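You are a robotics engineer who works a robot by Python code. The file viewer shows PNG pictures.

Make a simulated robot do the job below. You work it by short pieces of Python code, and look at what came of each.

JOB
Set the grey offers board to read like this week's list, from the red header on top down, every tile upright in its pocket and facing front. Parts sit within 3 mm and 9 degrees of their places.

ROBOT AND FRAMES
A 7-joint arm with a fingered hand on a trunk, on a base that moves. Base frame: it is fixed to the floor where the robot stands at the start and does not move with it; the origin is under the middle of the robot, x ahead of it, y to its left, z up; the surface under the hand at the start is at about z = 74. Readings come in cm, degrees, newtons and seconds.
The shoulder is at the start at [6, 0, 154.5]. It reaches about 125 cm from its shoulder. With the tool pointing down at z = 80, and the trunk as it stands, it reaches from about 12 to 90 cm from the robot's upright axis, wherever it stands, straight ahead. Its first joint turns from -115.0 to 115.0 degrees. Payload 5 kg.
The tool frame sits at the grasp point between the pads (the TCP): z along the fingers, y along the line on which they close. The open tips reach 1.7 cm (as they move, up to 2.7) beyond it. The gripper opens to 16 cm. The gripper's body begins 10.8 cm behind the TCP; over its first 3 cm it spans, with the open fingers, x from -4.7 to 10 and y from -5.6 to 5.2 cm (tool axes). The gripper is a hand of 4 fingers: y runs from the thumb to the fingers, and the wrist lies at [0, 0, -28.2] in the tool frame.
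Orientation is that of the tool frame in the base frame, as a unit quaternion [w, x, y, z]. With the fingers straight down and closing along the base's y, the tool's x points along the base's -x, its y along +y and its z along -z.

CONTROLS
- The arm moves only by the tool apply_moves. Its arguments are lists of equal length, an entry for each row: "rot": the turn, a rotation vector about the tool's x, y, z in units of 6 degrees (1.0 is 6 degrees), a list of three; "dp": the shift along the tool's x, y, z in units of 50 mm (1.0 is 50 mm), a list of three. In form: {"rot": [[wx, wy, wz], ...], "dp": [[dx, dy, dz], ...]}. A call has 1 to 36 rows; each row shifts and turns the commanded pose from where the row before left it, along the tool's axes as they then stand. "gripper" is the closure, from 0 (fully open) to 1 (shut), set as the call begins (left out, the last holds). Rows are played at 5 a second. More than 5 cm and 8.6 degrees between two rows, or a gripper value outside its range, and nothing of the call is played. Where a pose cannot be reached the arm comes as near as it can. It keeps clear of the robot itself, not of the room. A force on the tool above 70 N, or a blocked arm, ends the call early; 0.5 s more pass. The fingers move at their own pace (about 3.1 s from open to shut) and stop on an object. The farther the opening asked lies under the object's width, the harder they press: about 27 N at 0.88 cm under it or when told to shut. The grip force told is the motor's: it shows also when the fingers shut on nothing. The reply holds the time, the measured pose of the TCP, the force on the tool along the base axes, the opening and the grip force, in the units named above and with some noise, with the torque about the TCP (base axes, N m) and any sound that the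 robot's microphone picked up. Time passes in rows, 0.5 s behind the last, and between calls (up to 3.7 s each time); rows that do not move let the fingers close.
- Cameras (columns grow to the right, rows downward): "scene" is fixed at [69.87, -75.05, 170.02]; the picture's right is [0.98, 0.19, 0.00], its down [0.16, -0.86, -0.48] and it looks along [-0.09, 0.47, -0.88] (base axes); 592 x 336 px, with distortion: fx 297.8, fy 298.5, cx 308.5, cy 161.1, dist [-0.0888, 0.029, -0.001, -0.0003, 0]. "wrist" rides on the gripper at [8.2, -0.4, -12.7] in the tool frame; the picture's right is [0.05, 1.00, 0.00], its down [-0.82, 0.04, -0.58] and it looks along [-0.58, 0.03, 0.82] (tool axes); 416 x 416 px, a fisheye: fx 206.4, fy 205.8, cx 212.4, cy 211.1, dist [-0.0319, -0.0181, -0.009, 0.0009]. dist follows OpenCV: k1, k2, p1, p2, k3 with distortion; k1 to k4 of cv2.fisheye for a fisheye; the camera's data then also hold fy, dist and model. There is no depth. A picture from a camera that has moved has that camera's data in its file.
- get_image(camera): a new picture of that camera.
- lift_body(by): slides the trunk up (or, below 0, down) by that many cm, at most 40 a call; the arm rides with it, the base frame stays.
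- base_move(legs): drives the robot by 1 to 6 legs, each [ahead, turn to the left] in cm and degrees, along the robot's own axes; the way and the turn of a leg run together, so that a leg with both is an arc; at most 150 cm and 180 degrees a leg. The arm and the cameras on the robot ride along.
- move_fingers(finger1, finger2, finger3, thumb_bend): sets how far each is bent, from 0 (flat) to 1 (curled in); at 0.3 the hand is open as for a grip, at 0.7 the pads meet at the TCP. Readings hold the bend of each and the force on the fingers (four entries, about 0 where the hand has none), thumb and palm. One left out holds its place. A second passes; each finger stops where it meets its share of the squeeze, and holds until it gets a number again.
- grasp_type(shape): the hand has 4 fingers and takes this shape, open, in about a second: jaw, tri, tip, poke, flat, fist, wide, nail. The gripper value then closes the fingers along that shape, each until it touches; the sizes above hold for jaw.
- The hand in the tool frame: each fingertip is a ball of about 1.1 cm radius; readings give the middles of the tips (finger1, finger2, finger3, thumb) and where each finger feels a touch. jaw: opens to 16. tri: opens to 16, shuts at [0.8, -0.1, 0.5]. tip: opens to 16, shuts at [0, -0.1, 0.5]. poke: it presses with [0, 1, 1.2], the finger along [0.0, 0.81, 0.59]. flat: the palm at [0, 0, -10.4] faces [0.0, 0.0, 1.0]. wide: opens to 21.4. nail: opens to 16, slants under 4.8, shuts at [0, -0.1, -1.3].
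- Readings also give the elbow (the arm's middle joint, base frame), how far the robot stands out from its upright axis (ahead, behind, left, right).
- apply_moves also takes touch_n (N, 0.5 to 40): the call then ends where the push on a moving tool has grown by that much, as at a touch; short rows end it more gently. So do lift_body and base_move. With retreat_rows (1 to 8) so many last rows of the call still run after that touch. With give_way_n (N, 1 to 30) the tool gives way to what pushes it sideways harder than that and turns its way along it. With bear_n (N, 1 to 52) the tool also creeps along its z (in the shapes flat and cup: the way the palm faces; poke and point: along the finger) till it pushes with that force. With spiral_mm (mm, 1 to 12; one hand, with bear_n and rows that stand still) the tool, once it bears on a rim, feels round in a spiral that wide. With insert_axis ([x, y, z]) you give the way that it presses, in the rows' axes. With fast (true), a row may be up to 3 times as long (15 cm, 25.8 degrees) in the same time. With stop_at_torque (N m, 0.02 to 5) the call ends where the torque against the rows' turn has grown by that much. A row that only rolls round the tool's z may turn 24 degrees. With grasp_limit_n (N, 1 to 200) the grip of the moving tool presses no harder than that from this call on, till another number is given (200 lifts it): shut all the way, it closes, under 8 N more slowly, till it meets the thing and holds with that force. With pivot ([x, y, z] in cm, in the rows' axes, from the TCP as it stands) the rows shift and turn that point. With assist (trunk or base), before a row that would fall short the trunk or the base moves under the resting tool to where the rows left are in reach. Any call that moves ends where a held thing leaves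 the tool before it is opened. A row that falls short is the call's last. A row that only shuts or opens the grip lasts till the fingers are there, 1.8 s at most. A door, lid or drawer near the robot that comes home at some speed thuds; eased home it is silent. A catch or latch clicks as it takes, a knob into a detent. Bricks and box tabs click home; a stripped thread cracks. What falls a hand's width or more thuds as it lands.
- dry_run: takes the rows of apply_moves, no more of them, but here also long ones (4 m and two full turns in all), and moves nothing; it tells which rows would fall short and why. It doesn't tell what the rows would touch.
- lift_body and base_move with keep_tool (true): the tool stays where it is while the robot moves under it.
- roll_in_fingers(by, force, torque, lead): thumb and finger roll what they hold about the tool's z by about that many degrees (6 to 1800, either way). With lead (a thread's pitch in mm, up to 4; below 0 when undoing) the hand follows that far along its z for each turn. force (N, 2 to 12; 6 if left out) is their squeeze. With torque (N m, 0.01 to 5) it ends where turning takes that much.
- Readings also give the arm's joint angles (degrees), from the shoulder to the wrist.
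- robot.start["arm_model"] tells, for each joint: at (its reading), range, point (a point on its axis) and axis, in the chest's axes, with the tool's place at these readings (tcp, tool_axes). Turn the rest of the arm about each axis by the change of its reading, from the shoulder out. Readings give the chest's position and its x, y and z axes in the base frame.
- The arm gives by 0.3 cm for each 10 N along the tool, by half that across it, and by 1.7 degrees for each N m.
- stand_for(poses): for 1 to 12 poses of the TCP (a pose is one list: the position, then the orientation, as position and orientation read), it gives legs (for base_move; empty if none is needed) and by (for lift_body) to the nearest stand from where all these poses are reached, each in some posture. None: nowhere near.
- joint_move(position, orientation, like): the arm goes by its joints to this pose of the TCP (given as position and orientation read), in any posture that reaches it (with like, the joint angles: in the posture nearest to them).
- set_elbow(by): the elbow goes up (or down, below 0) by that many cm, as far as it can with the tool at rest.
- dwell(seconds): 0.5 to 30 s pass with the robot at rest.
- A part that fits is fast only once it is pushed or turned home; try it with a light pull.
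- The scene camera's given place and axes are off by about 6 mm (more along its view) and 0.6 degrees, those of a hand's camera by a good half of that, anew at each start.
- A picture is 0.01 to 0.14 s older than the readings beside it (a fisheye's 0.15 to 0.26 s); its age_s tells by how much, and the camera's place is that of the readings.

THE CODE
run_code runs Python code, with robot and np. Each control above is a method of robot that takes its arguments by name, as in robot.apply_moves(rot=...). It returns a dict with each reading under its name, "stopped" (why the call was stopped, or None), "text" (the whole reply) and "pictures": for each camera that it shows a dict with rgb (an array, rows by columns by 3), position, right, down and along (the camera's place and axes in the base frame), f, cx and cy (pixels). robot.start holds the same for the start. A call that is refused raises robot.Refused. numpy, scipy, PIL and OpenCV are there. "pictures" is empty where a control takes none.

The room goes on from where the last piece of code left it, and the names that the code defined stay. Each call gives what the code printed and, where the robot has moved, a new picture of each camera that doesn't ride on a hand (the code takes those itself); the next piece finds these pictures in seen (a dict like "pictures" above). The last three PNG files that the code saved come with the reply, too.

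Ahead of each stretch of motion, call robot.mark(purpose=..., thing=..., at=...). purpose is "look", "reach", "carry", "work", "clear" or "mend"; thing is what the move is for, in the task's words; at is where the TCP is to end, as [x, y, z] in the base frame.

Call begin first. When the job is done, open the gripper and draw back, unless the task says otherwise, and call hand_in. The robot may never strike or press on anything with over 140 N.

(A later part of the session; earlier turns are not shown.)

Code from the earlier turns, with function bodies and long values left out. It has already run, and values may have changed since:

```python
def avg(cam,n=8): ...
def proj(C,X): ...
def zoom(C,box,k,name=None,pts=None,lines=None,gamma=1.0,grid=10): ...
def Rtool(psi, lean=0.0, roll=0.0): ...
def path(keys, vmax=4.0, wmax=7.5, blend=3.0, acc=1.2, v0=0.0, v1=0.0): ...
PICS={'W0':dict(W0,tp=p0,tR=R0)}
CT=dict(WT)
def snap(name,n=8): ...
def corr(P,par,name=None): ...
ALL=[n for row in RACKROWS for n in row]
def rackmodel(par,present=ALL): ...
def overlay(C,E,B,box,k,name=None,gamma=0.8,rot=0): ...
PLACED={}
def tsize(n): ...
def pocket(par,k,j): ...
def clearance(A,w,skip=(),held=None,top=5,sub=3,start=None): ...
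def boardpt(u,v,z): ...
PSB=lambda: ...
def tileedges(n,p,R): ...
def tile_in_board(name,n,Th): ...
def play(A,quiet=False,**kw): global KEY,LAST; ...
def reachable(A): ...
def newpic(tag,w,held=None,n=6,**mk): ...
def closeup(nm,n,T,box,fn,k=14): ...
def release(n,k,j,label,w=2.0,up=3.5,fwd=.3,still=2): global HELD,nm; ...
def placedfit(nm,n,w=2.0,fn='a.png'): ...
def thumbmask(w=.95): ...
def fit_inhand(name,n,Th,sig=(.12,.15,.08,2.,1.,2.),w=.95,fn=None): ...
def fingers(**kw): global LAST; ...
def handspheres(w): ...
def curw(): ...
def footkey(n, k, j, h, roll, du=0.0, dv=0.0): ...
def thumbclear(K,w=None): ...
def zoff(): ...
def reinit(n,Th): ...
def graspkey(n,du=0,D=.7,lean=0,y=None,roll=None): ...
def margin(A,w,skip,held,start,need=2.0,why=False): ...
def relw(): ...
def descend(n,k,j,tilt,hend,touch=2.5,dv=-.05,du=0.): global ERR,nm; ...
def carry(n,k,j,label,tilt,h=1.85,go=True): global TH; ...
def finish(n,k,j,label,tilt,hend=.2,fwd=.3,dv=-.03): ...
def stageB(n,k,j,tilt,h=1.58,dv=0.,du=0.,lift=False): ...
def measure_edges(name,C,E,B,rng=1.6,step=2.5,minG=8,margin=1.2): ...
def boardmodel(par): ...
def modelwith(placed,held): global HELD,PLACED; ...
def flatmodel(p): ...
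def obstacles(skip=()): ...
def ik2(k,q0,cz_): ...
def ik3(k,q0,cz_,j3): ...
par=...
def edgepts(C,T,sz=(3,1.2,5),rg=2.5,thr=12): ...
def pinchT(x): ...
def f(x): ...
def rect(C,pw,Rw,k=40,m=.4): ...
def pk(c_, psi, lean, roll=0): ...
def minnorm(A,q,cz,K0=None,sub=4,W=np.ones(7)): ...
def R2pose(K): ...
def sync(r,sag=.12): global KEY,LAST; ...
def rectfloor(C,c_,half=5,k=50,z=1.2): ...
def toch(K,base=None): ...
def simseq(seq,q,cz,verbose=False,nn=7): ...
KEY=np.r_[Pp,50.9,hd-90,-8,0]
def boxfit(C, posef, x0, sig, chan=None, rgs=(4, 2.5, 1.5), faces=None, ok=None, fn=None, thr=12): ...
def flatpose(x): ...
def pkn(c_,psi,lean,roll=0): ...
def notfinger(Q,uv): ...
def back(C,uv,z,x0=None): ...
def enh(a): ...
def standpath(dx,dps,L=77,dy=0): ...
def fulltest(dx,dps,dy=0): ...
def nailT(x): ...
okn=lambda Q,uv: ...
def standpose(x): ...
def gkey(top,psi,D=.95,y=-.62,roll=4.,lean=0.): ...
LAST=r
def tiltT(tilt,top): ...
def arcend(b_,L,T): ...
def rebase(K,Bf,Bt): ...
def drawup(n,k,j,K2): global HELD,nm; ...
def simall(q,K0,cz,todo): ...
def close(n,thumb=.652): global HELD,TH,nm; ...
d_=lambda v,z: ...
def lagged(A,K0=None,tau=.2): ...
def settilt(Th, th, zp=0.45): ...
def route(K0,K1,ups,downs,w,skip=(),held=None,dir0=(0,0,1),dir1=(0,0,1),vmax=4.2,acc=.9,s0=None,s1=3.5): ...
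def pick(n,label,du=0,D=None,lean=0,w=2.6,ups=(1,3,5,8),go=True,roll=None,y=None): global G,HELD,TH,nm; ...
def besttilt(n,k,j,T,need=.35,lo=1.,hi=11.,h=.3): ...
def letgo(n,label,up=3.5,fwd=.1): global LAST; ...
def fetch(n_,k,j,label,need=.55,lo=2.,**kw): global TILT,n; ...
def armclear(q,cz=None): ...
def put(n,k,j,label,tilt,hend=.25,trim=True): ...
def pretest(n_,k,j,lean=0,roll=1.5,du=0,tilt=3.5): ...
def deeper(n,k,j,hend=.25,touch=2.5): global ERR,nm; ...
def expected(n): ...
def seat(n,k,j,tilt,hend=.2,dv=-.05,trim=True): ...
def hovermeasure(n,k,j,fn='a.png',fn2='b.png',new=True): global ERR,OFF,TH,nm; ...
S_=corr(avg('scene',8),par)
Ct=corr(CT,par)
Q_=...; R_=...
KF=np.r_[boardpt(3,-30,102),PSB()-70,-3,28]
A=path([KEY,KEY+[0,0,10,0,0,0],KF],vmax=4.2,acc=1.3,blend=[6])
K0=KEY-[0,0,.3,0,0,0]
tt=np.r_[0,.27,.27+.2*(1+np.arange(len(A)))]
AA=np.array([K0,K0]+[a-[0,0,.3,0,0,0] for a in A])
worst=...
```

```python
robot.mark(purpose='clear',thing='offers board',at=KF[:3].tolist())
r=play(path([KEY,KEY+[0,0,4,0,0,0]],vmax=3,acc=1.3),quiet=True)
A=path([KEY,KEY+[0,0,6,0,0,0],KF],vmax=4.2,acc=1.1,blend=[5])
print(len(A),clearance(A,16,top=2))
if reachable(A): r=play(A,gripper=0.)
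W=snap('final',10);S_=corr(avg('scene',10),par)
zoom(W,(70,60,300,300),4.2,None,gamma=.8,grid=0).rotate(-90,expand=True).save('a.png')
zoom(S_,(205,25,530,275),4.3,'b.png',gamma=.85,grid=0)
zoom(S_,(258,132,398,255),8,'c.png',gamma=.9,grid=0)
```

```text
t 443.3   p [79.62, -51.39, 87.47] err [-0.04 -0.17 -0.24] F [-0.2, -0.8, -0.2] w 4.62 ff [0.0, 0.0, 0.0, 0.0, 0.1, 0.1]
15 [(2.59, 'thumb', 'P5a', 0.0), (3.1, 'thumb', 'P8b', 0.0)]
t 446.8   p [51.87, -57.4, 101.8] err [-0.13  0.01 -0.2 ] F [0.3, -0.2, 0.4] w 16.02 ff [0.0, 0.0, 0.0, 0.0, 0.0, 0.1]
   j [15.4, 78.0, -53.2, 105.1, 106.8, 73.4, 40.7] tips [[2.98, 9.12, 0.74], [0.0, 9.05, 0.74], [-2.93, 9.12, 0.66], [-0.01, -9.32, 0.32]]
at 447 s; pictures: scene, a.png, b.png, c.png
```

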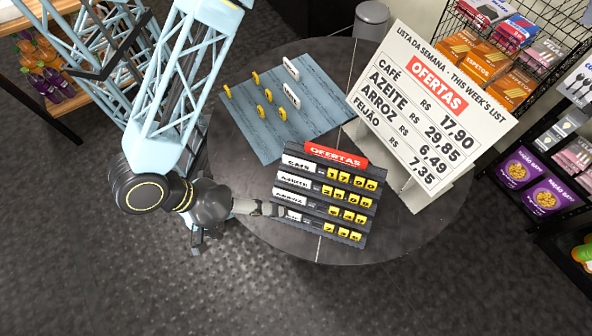

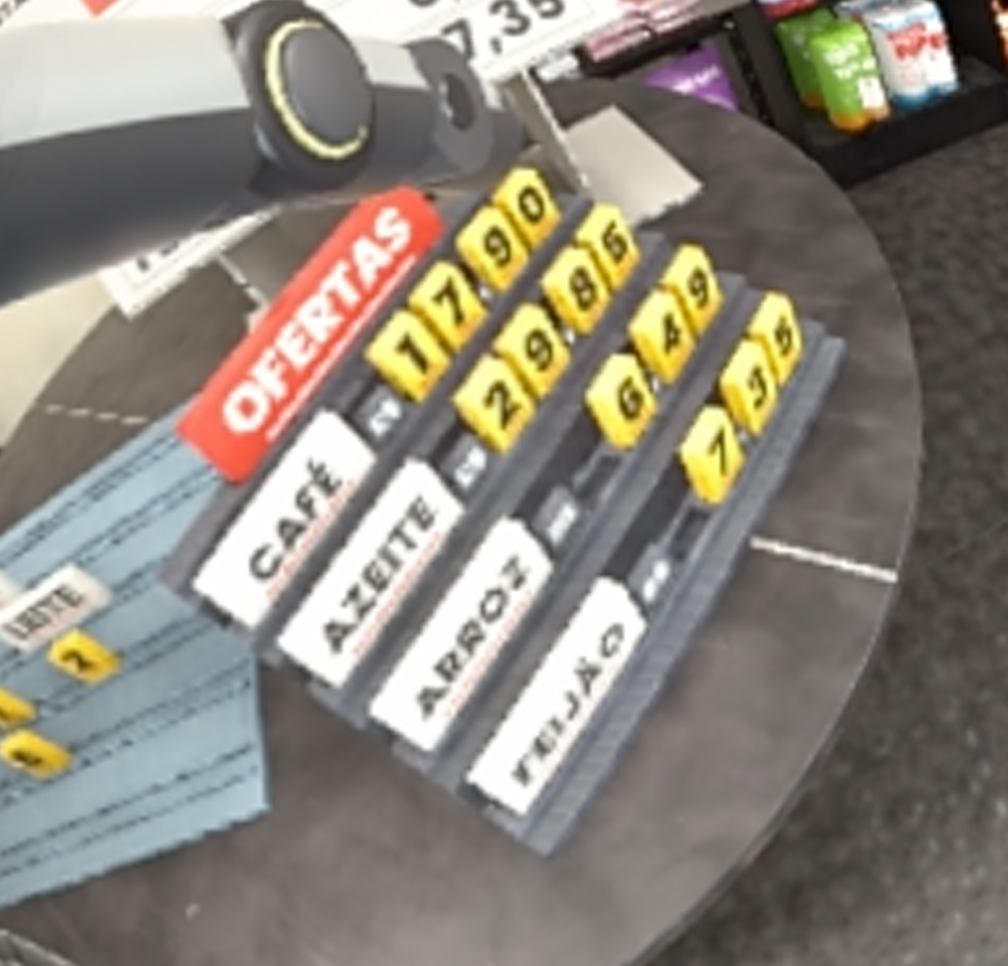

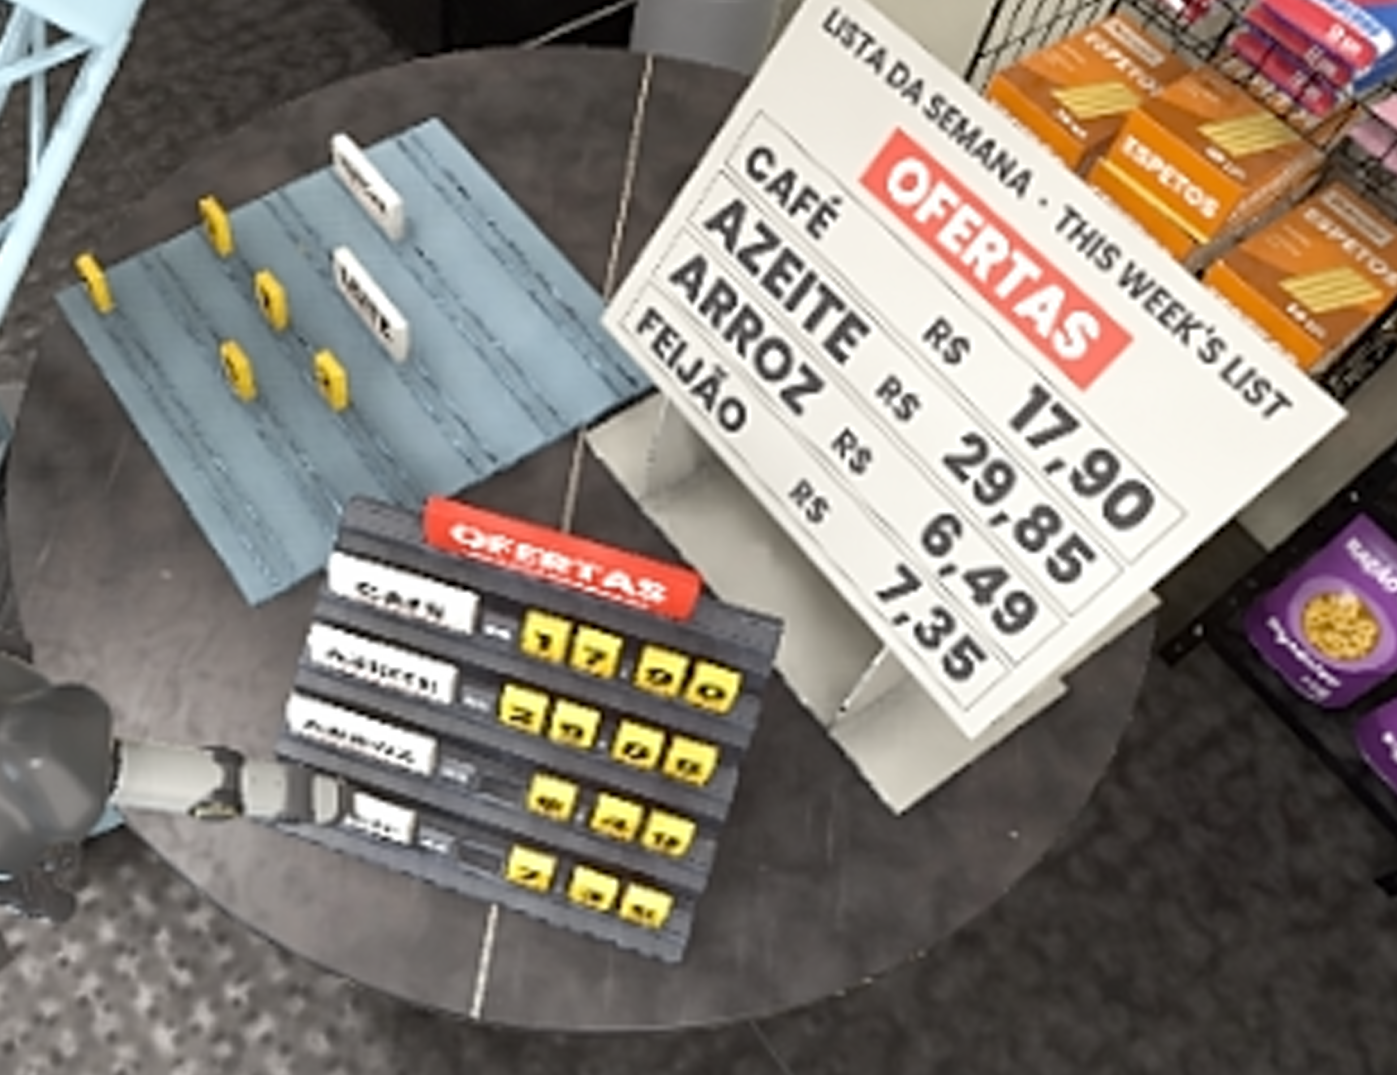

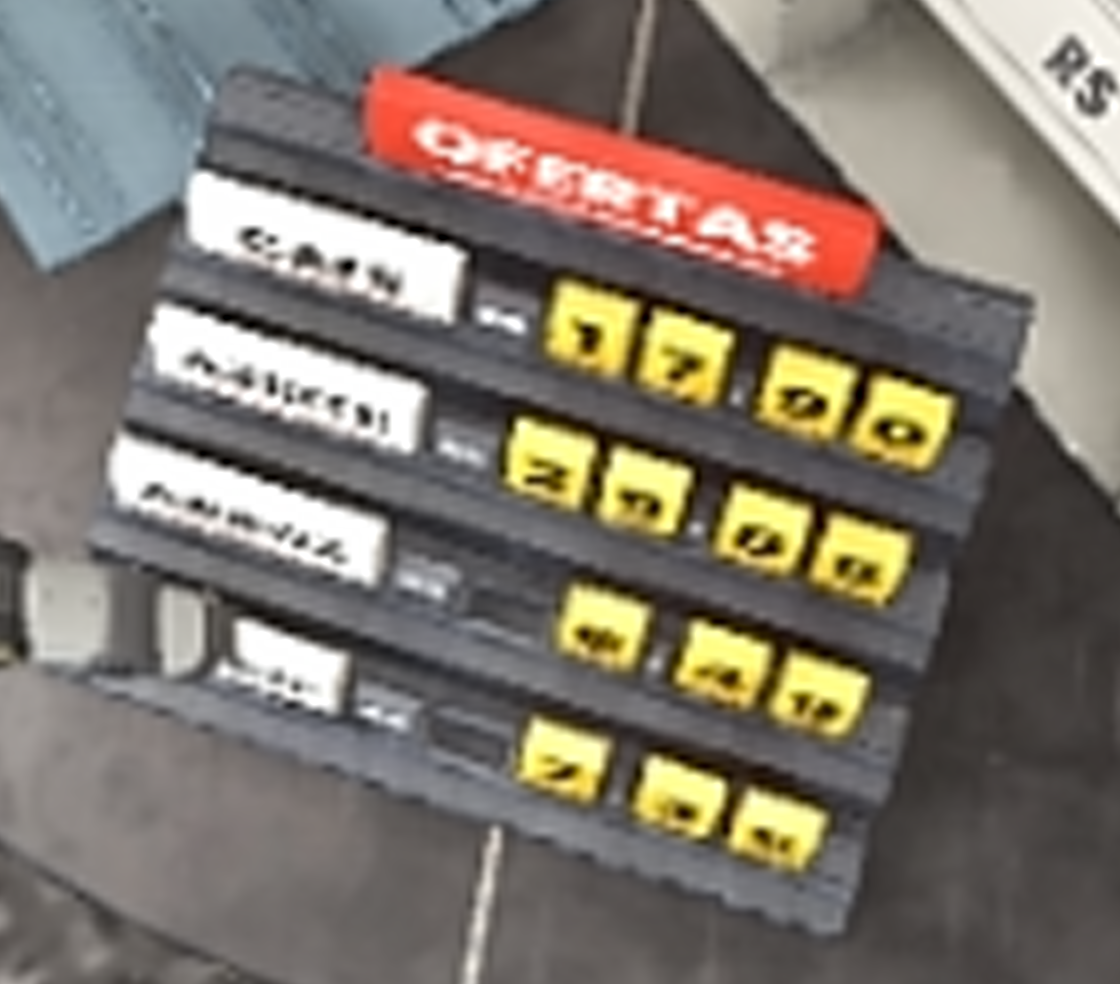

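```python
nm=newpic('f',16.,n=10);C=corr(PICS[nm],par,nm)
EE=[];BB=[]
for m,(k,j) in PLACED.items():
    Et,Bt=tileedges(m,boardpt(*(pocket(par,k,j)+[0,0,tsize(m)[2]])),Rtool(PSB()));EE.append(Et);BB+=Bt
EE=np.concatenate(EE);E,B=boardmodel(par)
print(len(PLACED),PLACED)
overlay(C,EE,BB+list(B),(95,85,275,265),6,None,gamma=.9,rot=-90).save('a.png')
rest=[m for m in ALL if m not in PLACED];print(rest);Er,Br=rackmodel(par,rest)
overlay(S_,np.r_[np.asarray(Er),EE],list(Br)+BB+list(B),(212,45,395,255),5.5,'b.png',gamma=.9)
print('1 px at the board is about',round(float(np.linalg.norm(boardpt(*pocket(par,2,1))-C['position']))/206*10,1),'mm in the wrist picture')
```

```text
f137 [-0.18, 0.08, 0.13, 0.15, -0.35, -0.11]
19 {'HDR': (0, 'h'), 'CAFE': (1, 'w'), '1b': (1, 0), '7b': (1, 1), '9a': (1, 2), '0b': (1, 3), 'AZEITE': (2, 'w'), '2b': (2, 0), '9b': (2, 1), '8b': (2, 2), '5a': (2, 3), 'ARROZ': (3, 'w'), '6b': (3, 1), '4': (3, 2), '9c': (3, 3), 'FEIJAO': (4, 'w'), '7a': (4, 1), '3': (4, 2), '5b': (4, 3)}
['8a', '6a', '0a', '1a', '2a', 'LEITE', 'ACUCAR']
1 px at the board is about 2.4 mm in the wrist picture
at 447 s; pictures: a.png, b.png
```

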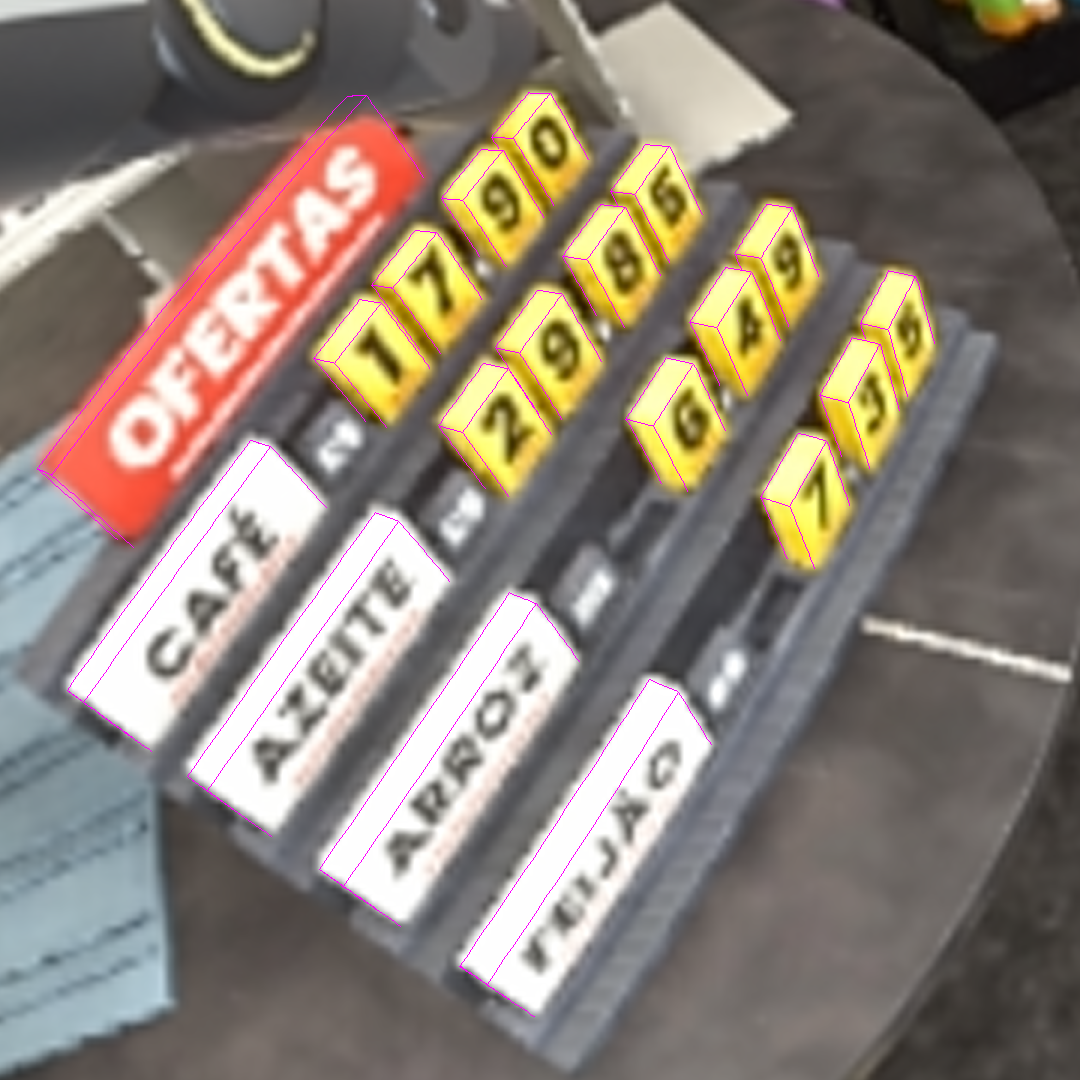

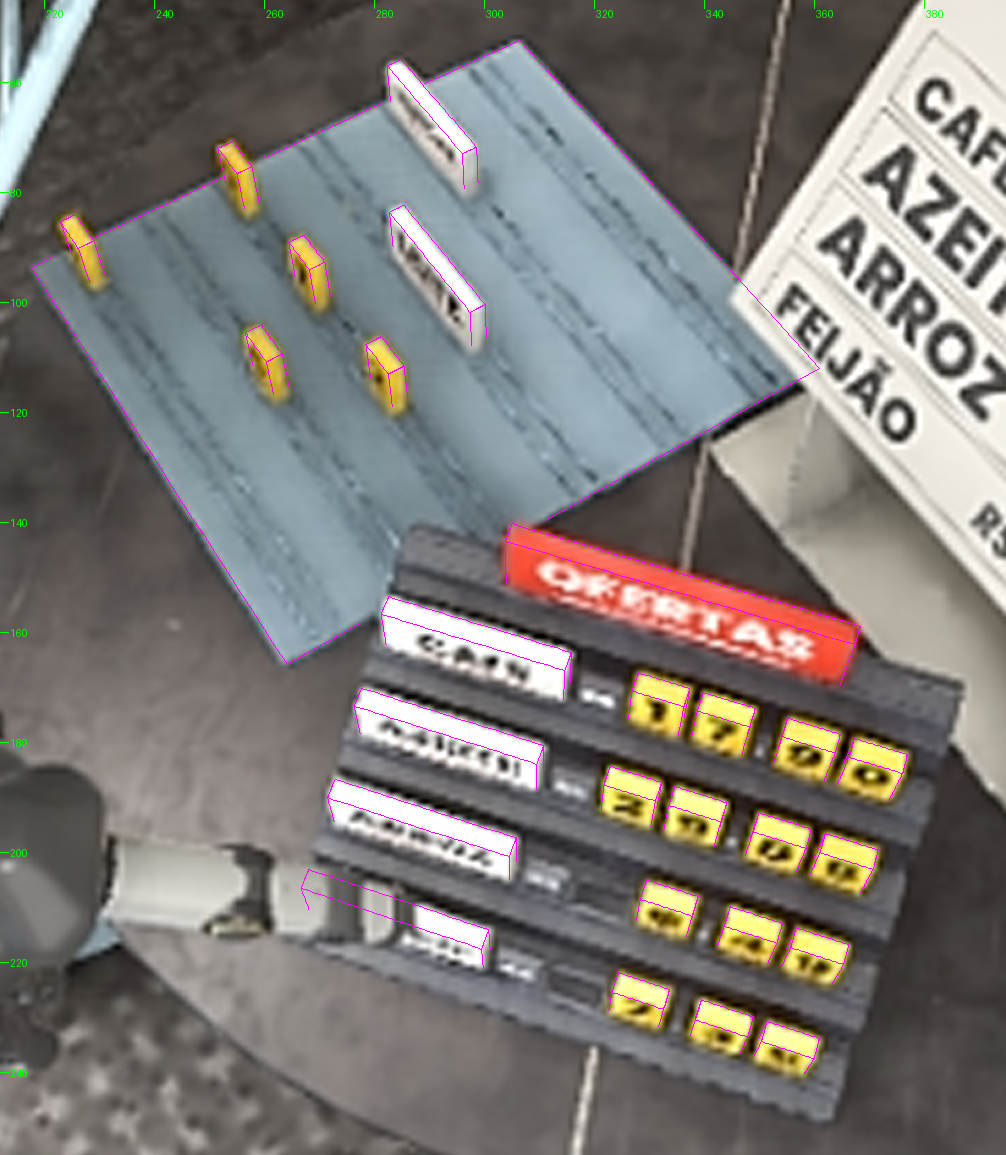

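Request:
hand_in()

```text
Handed in.
```

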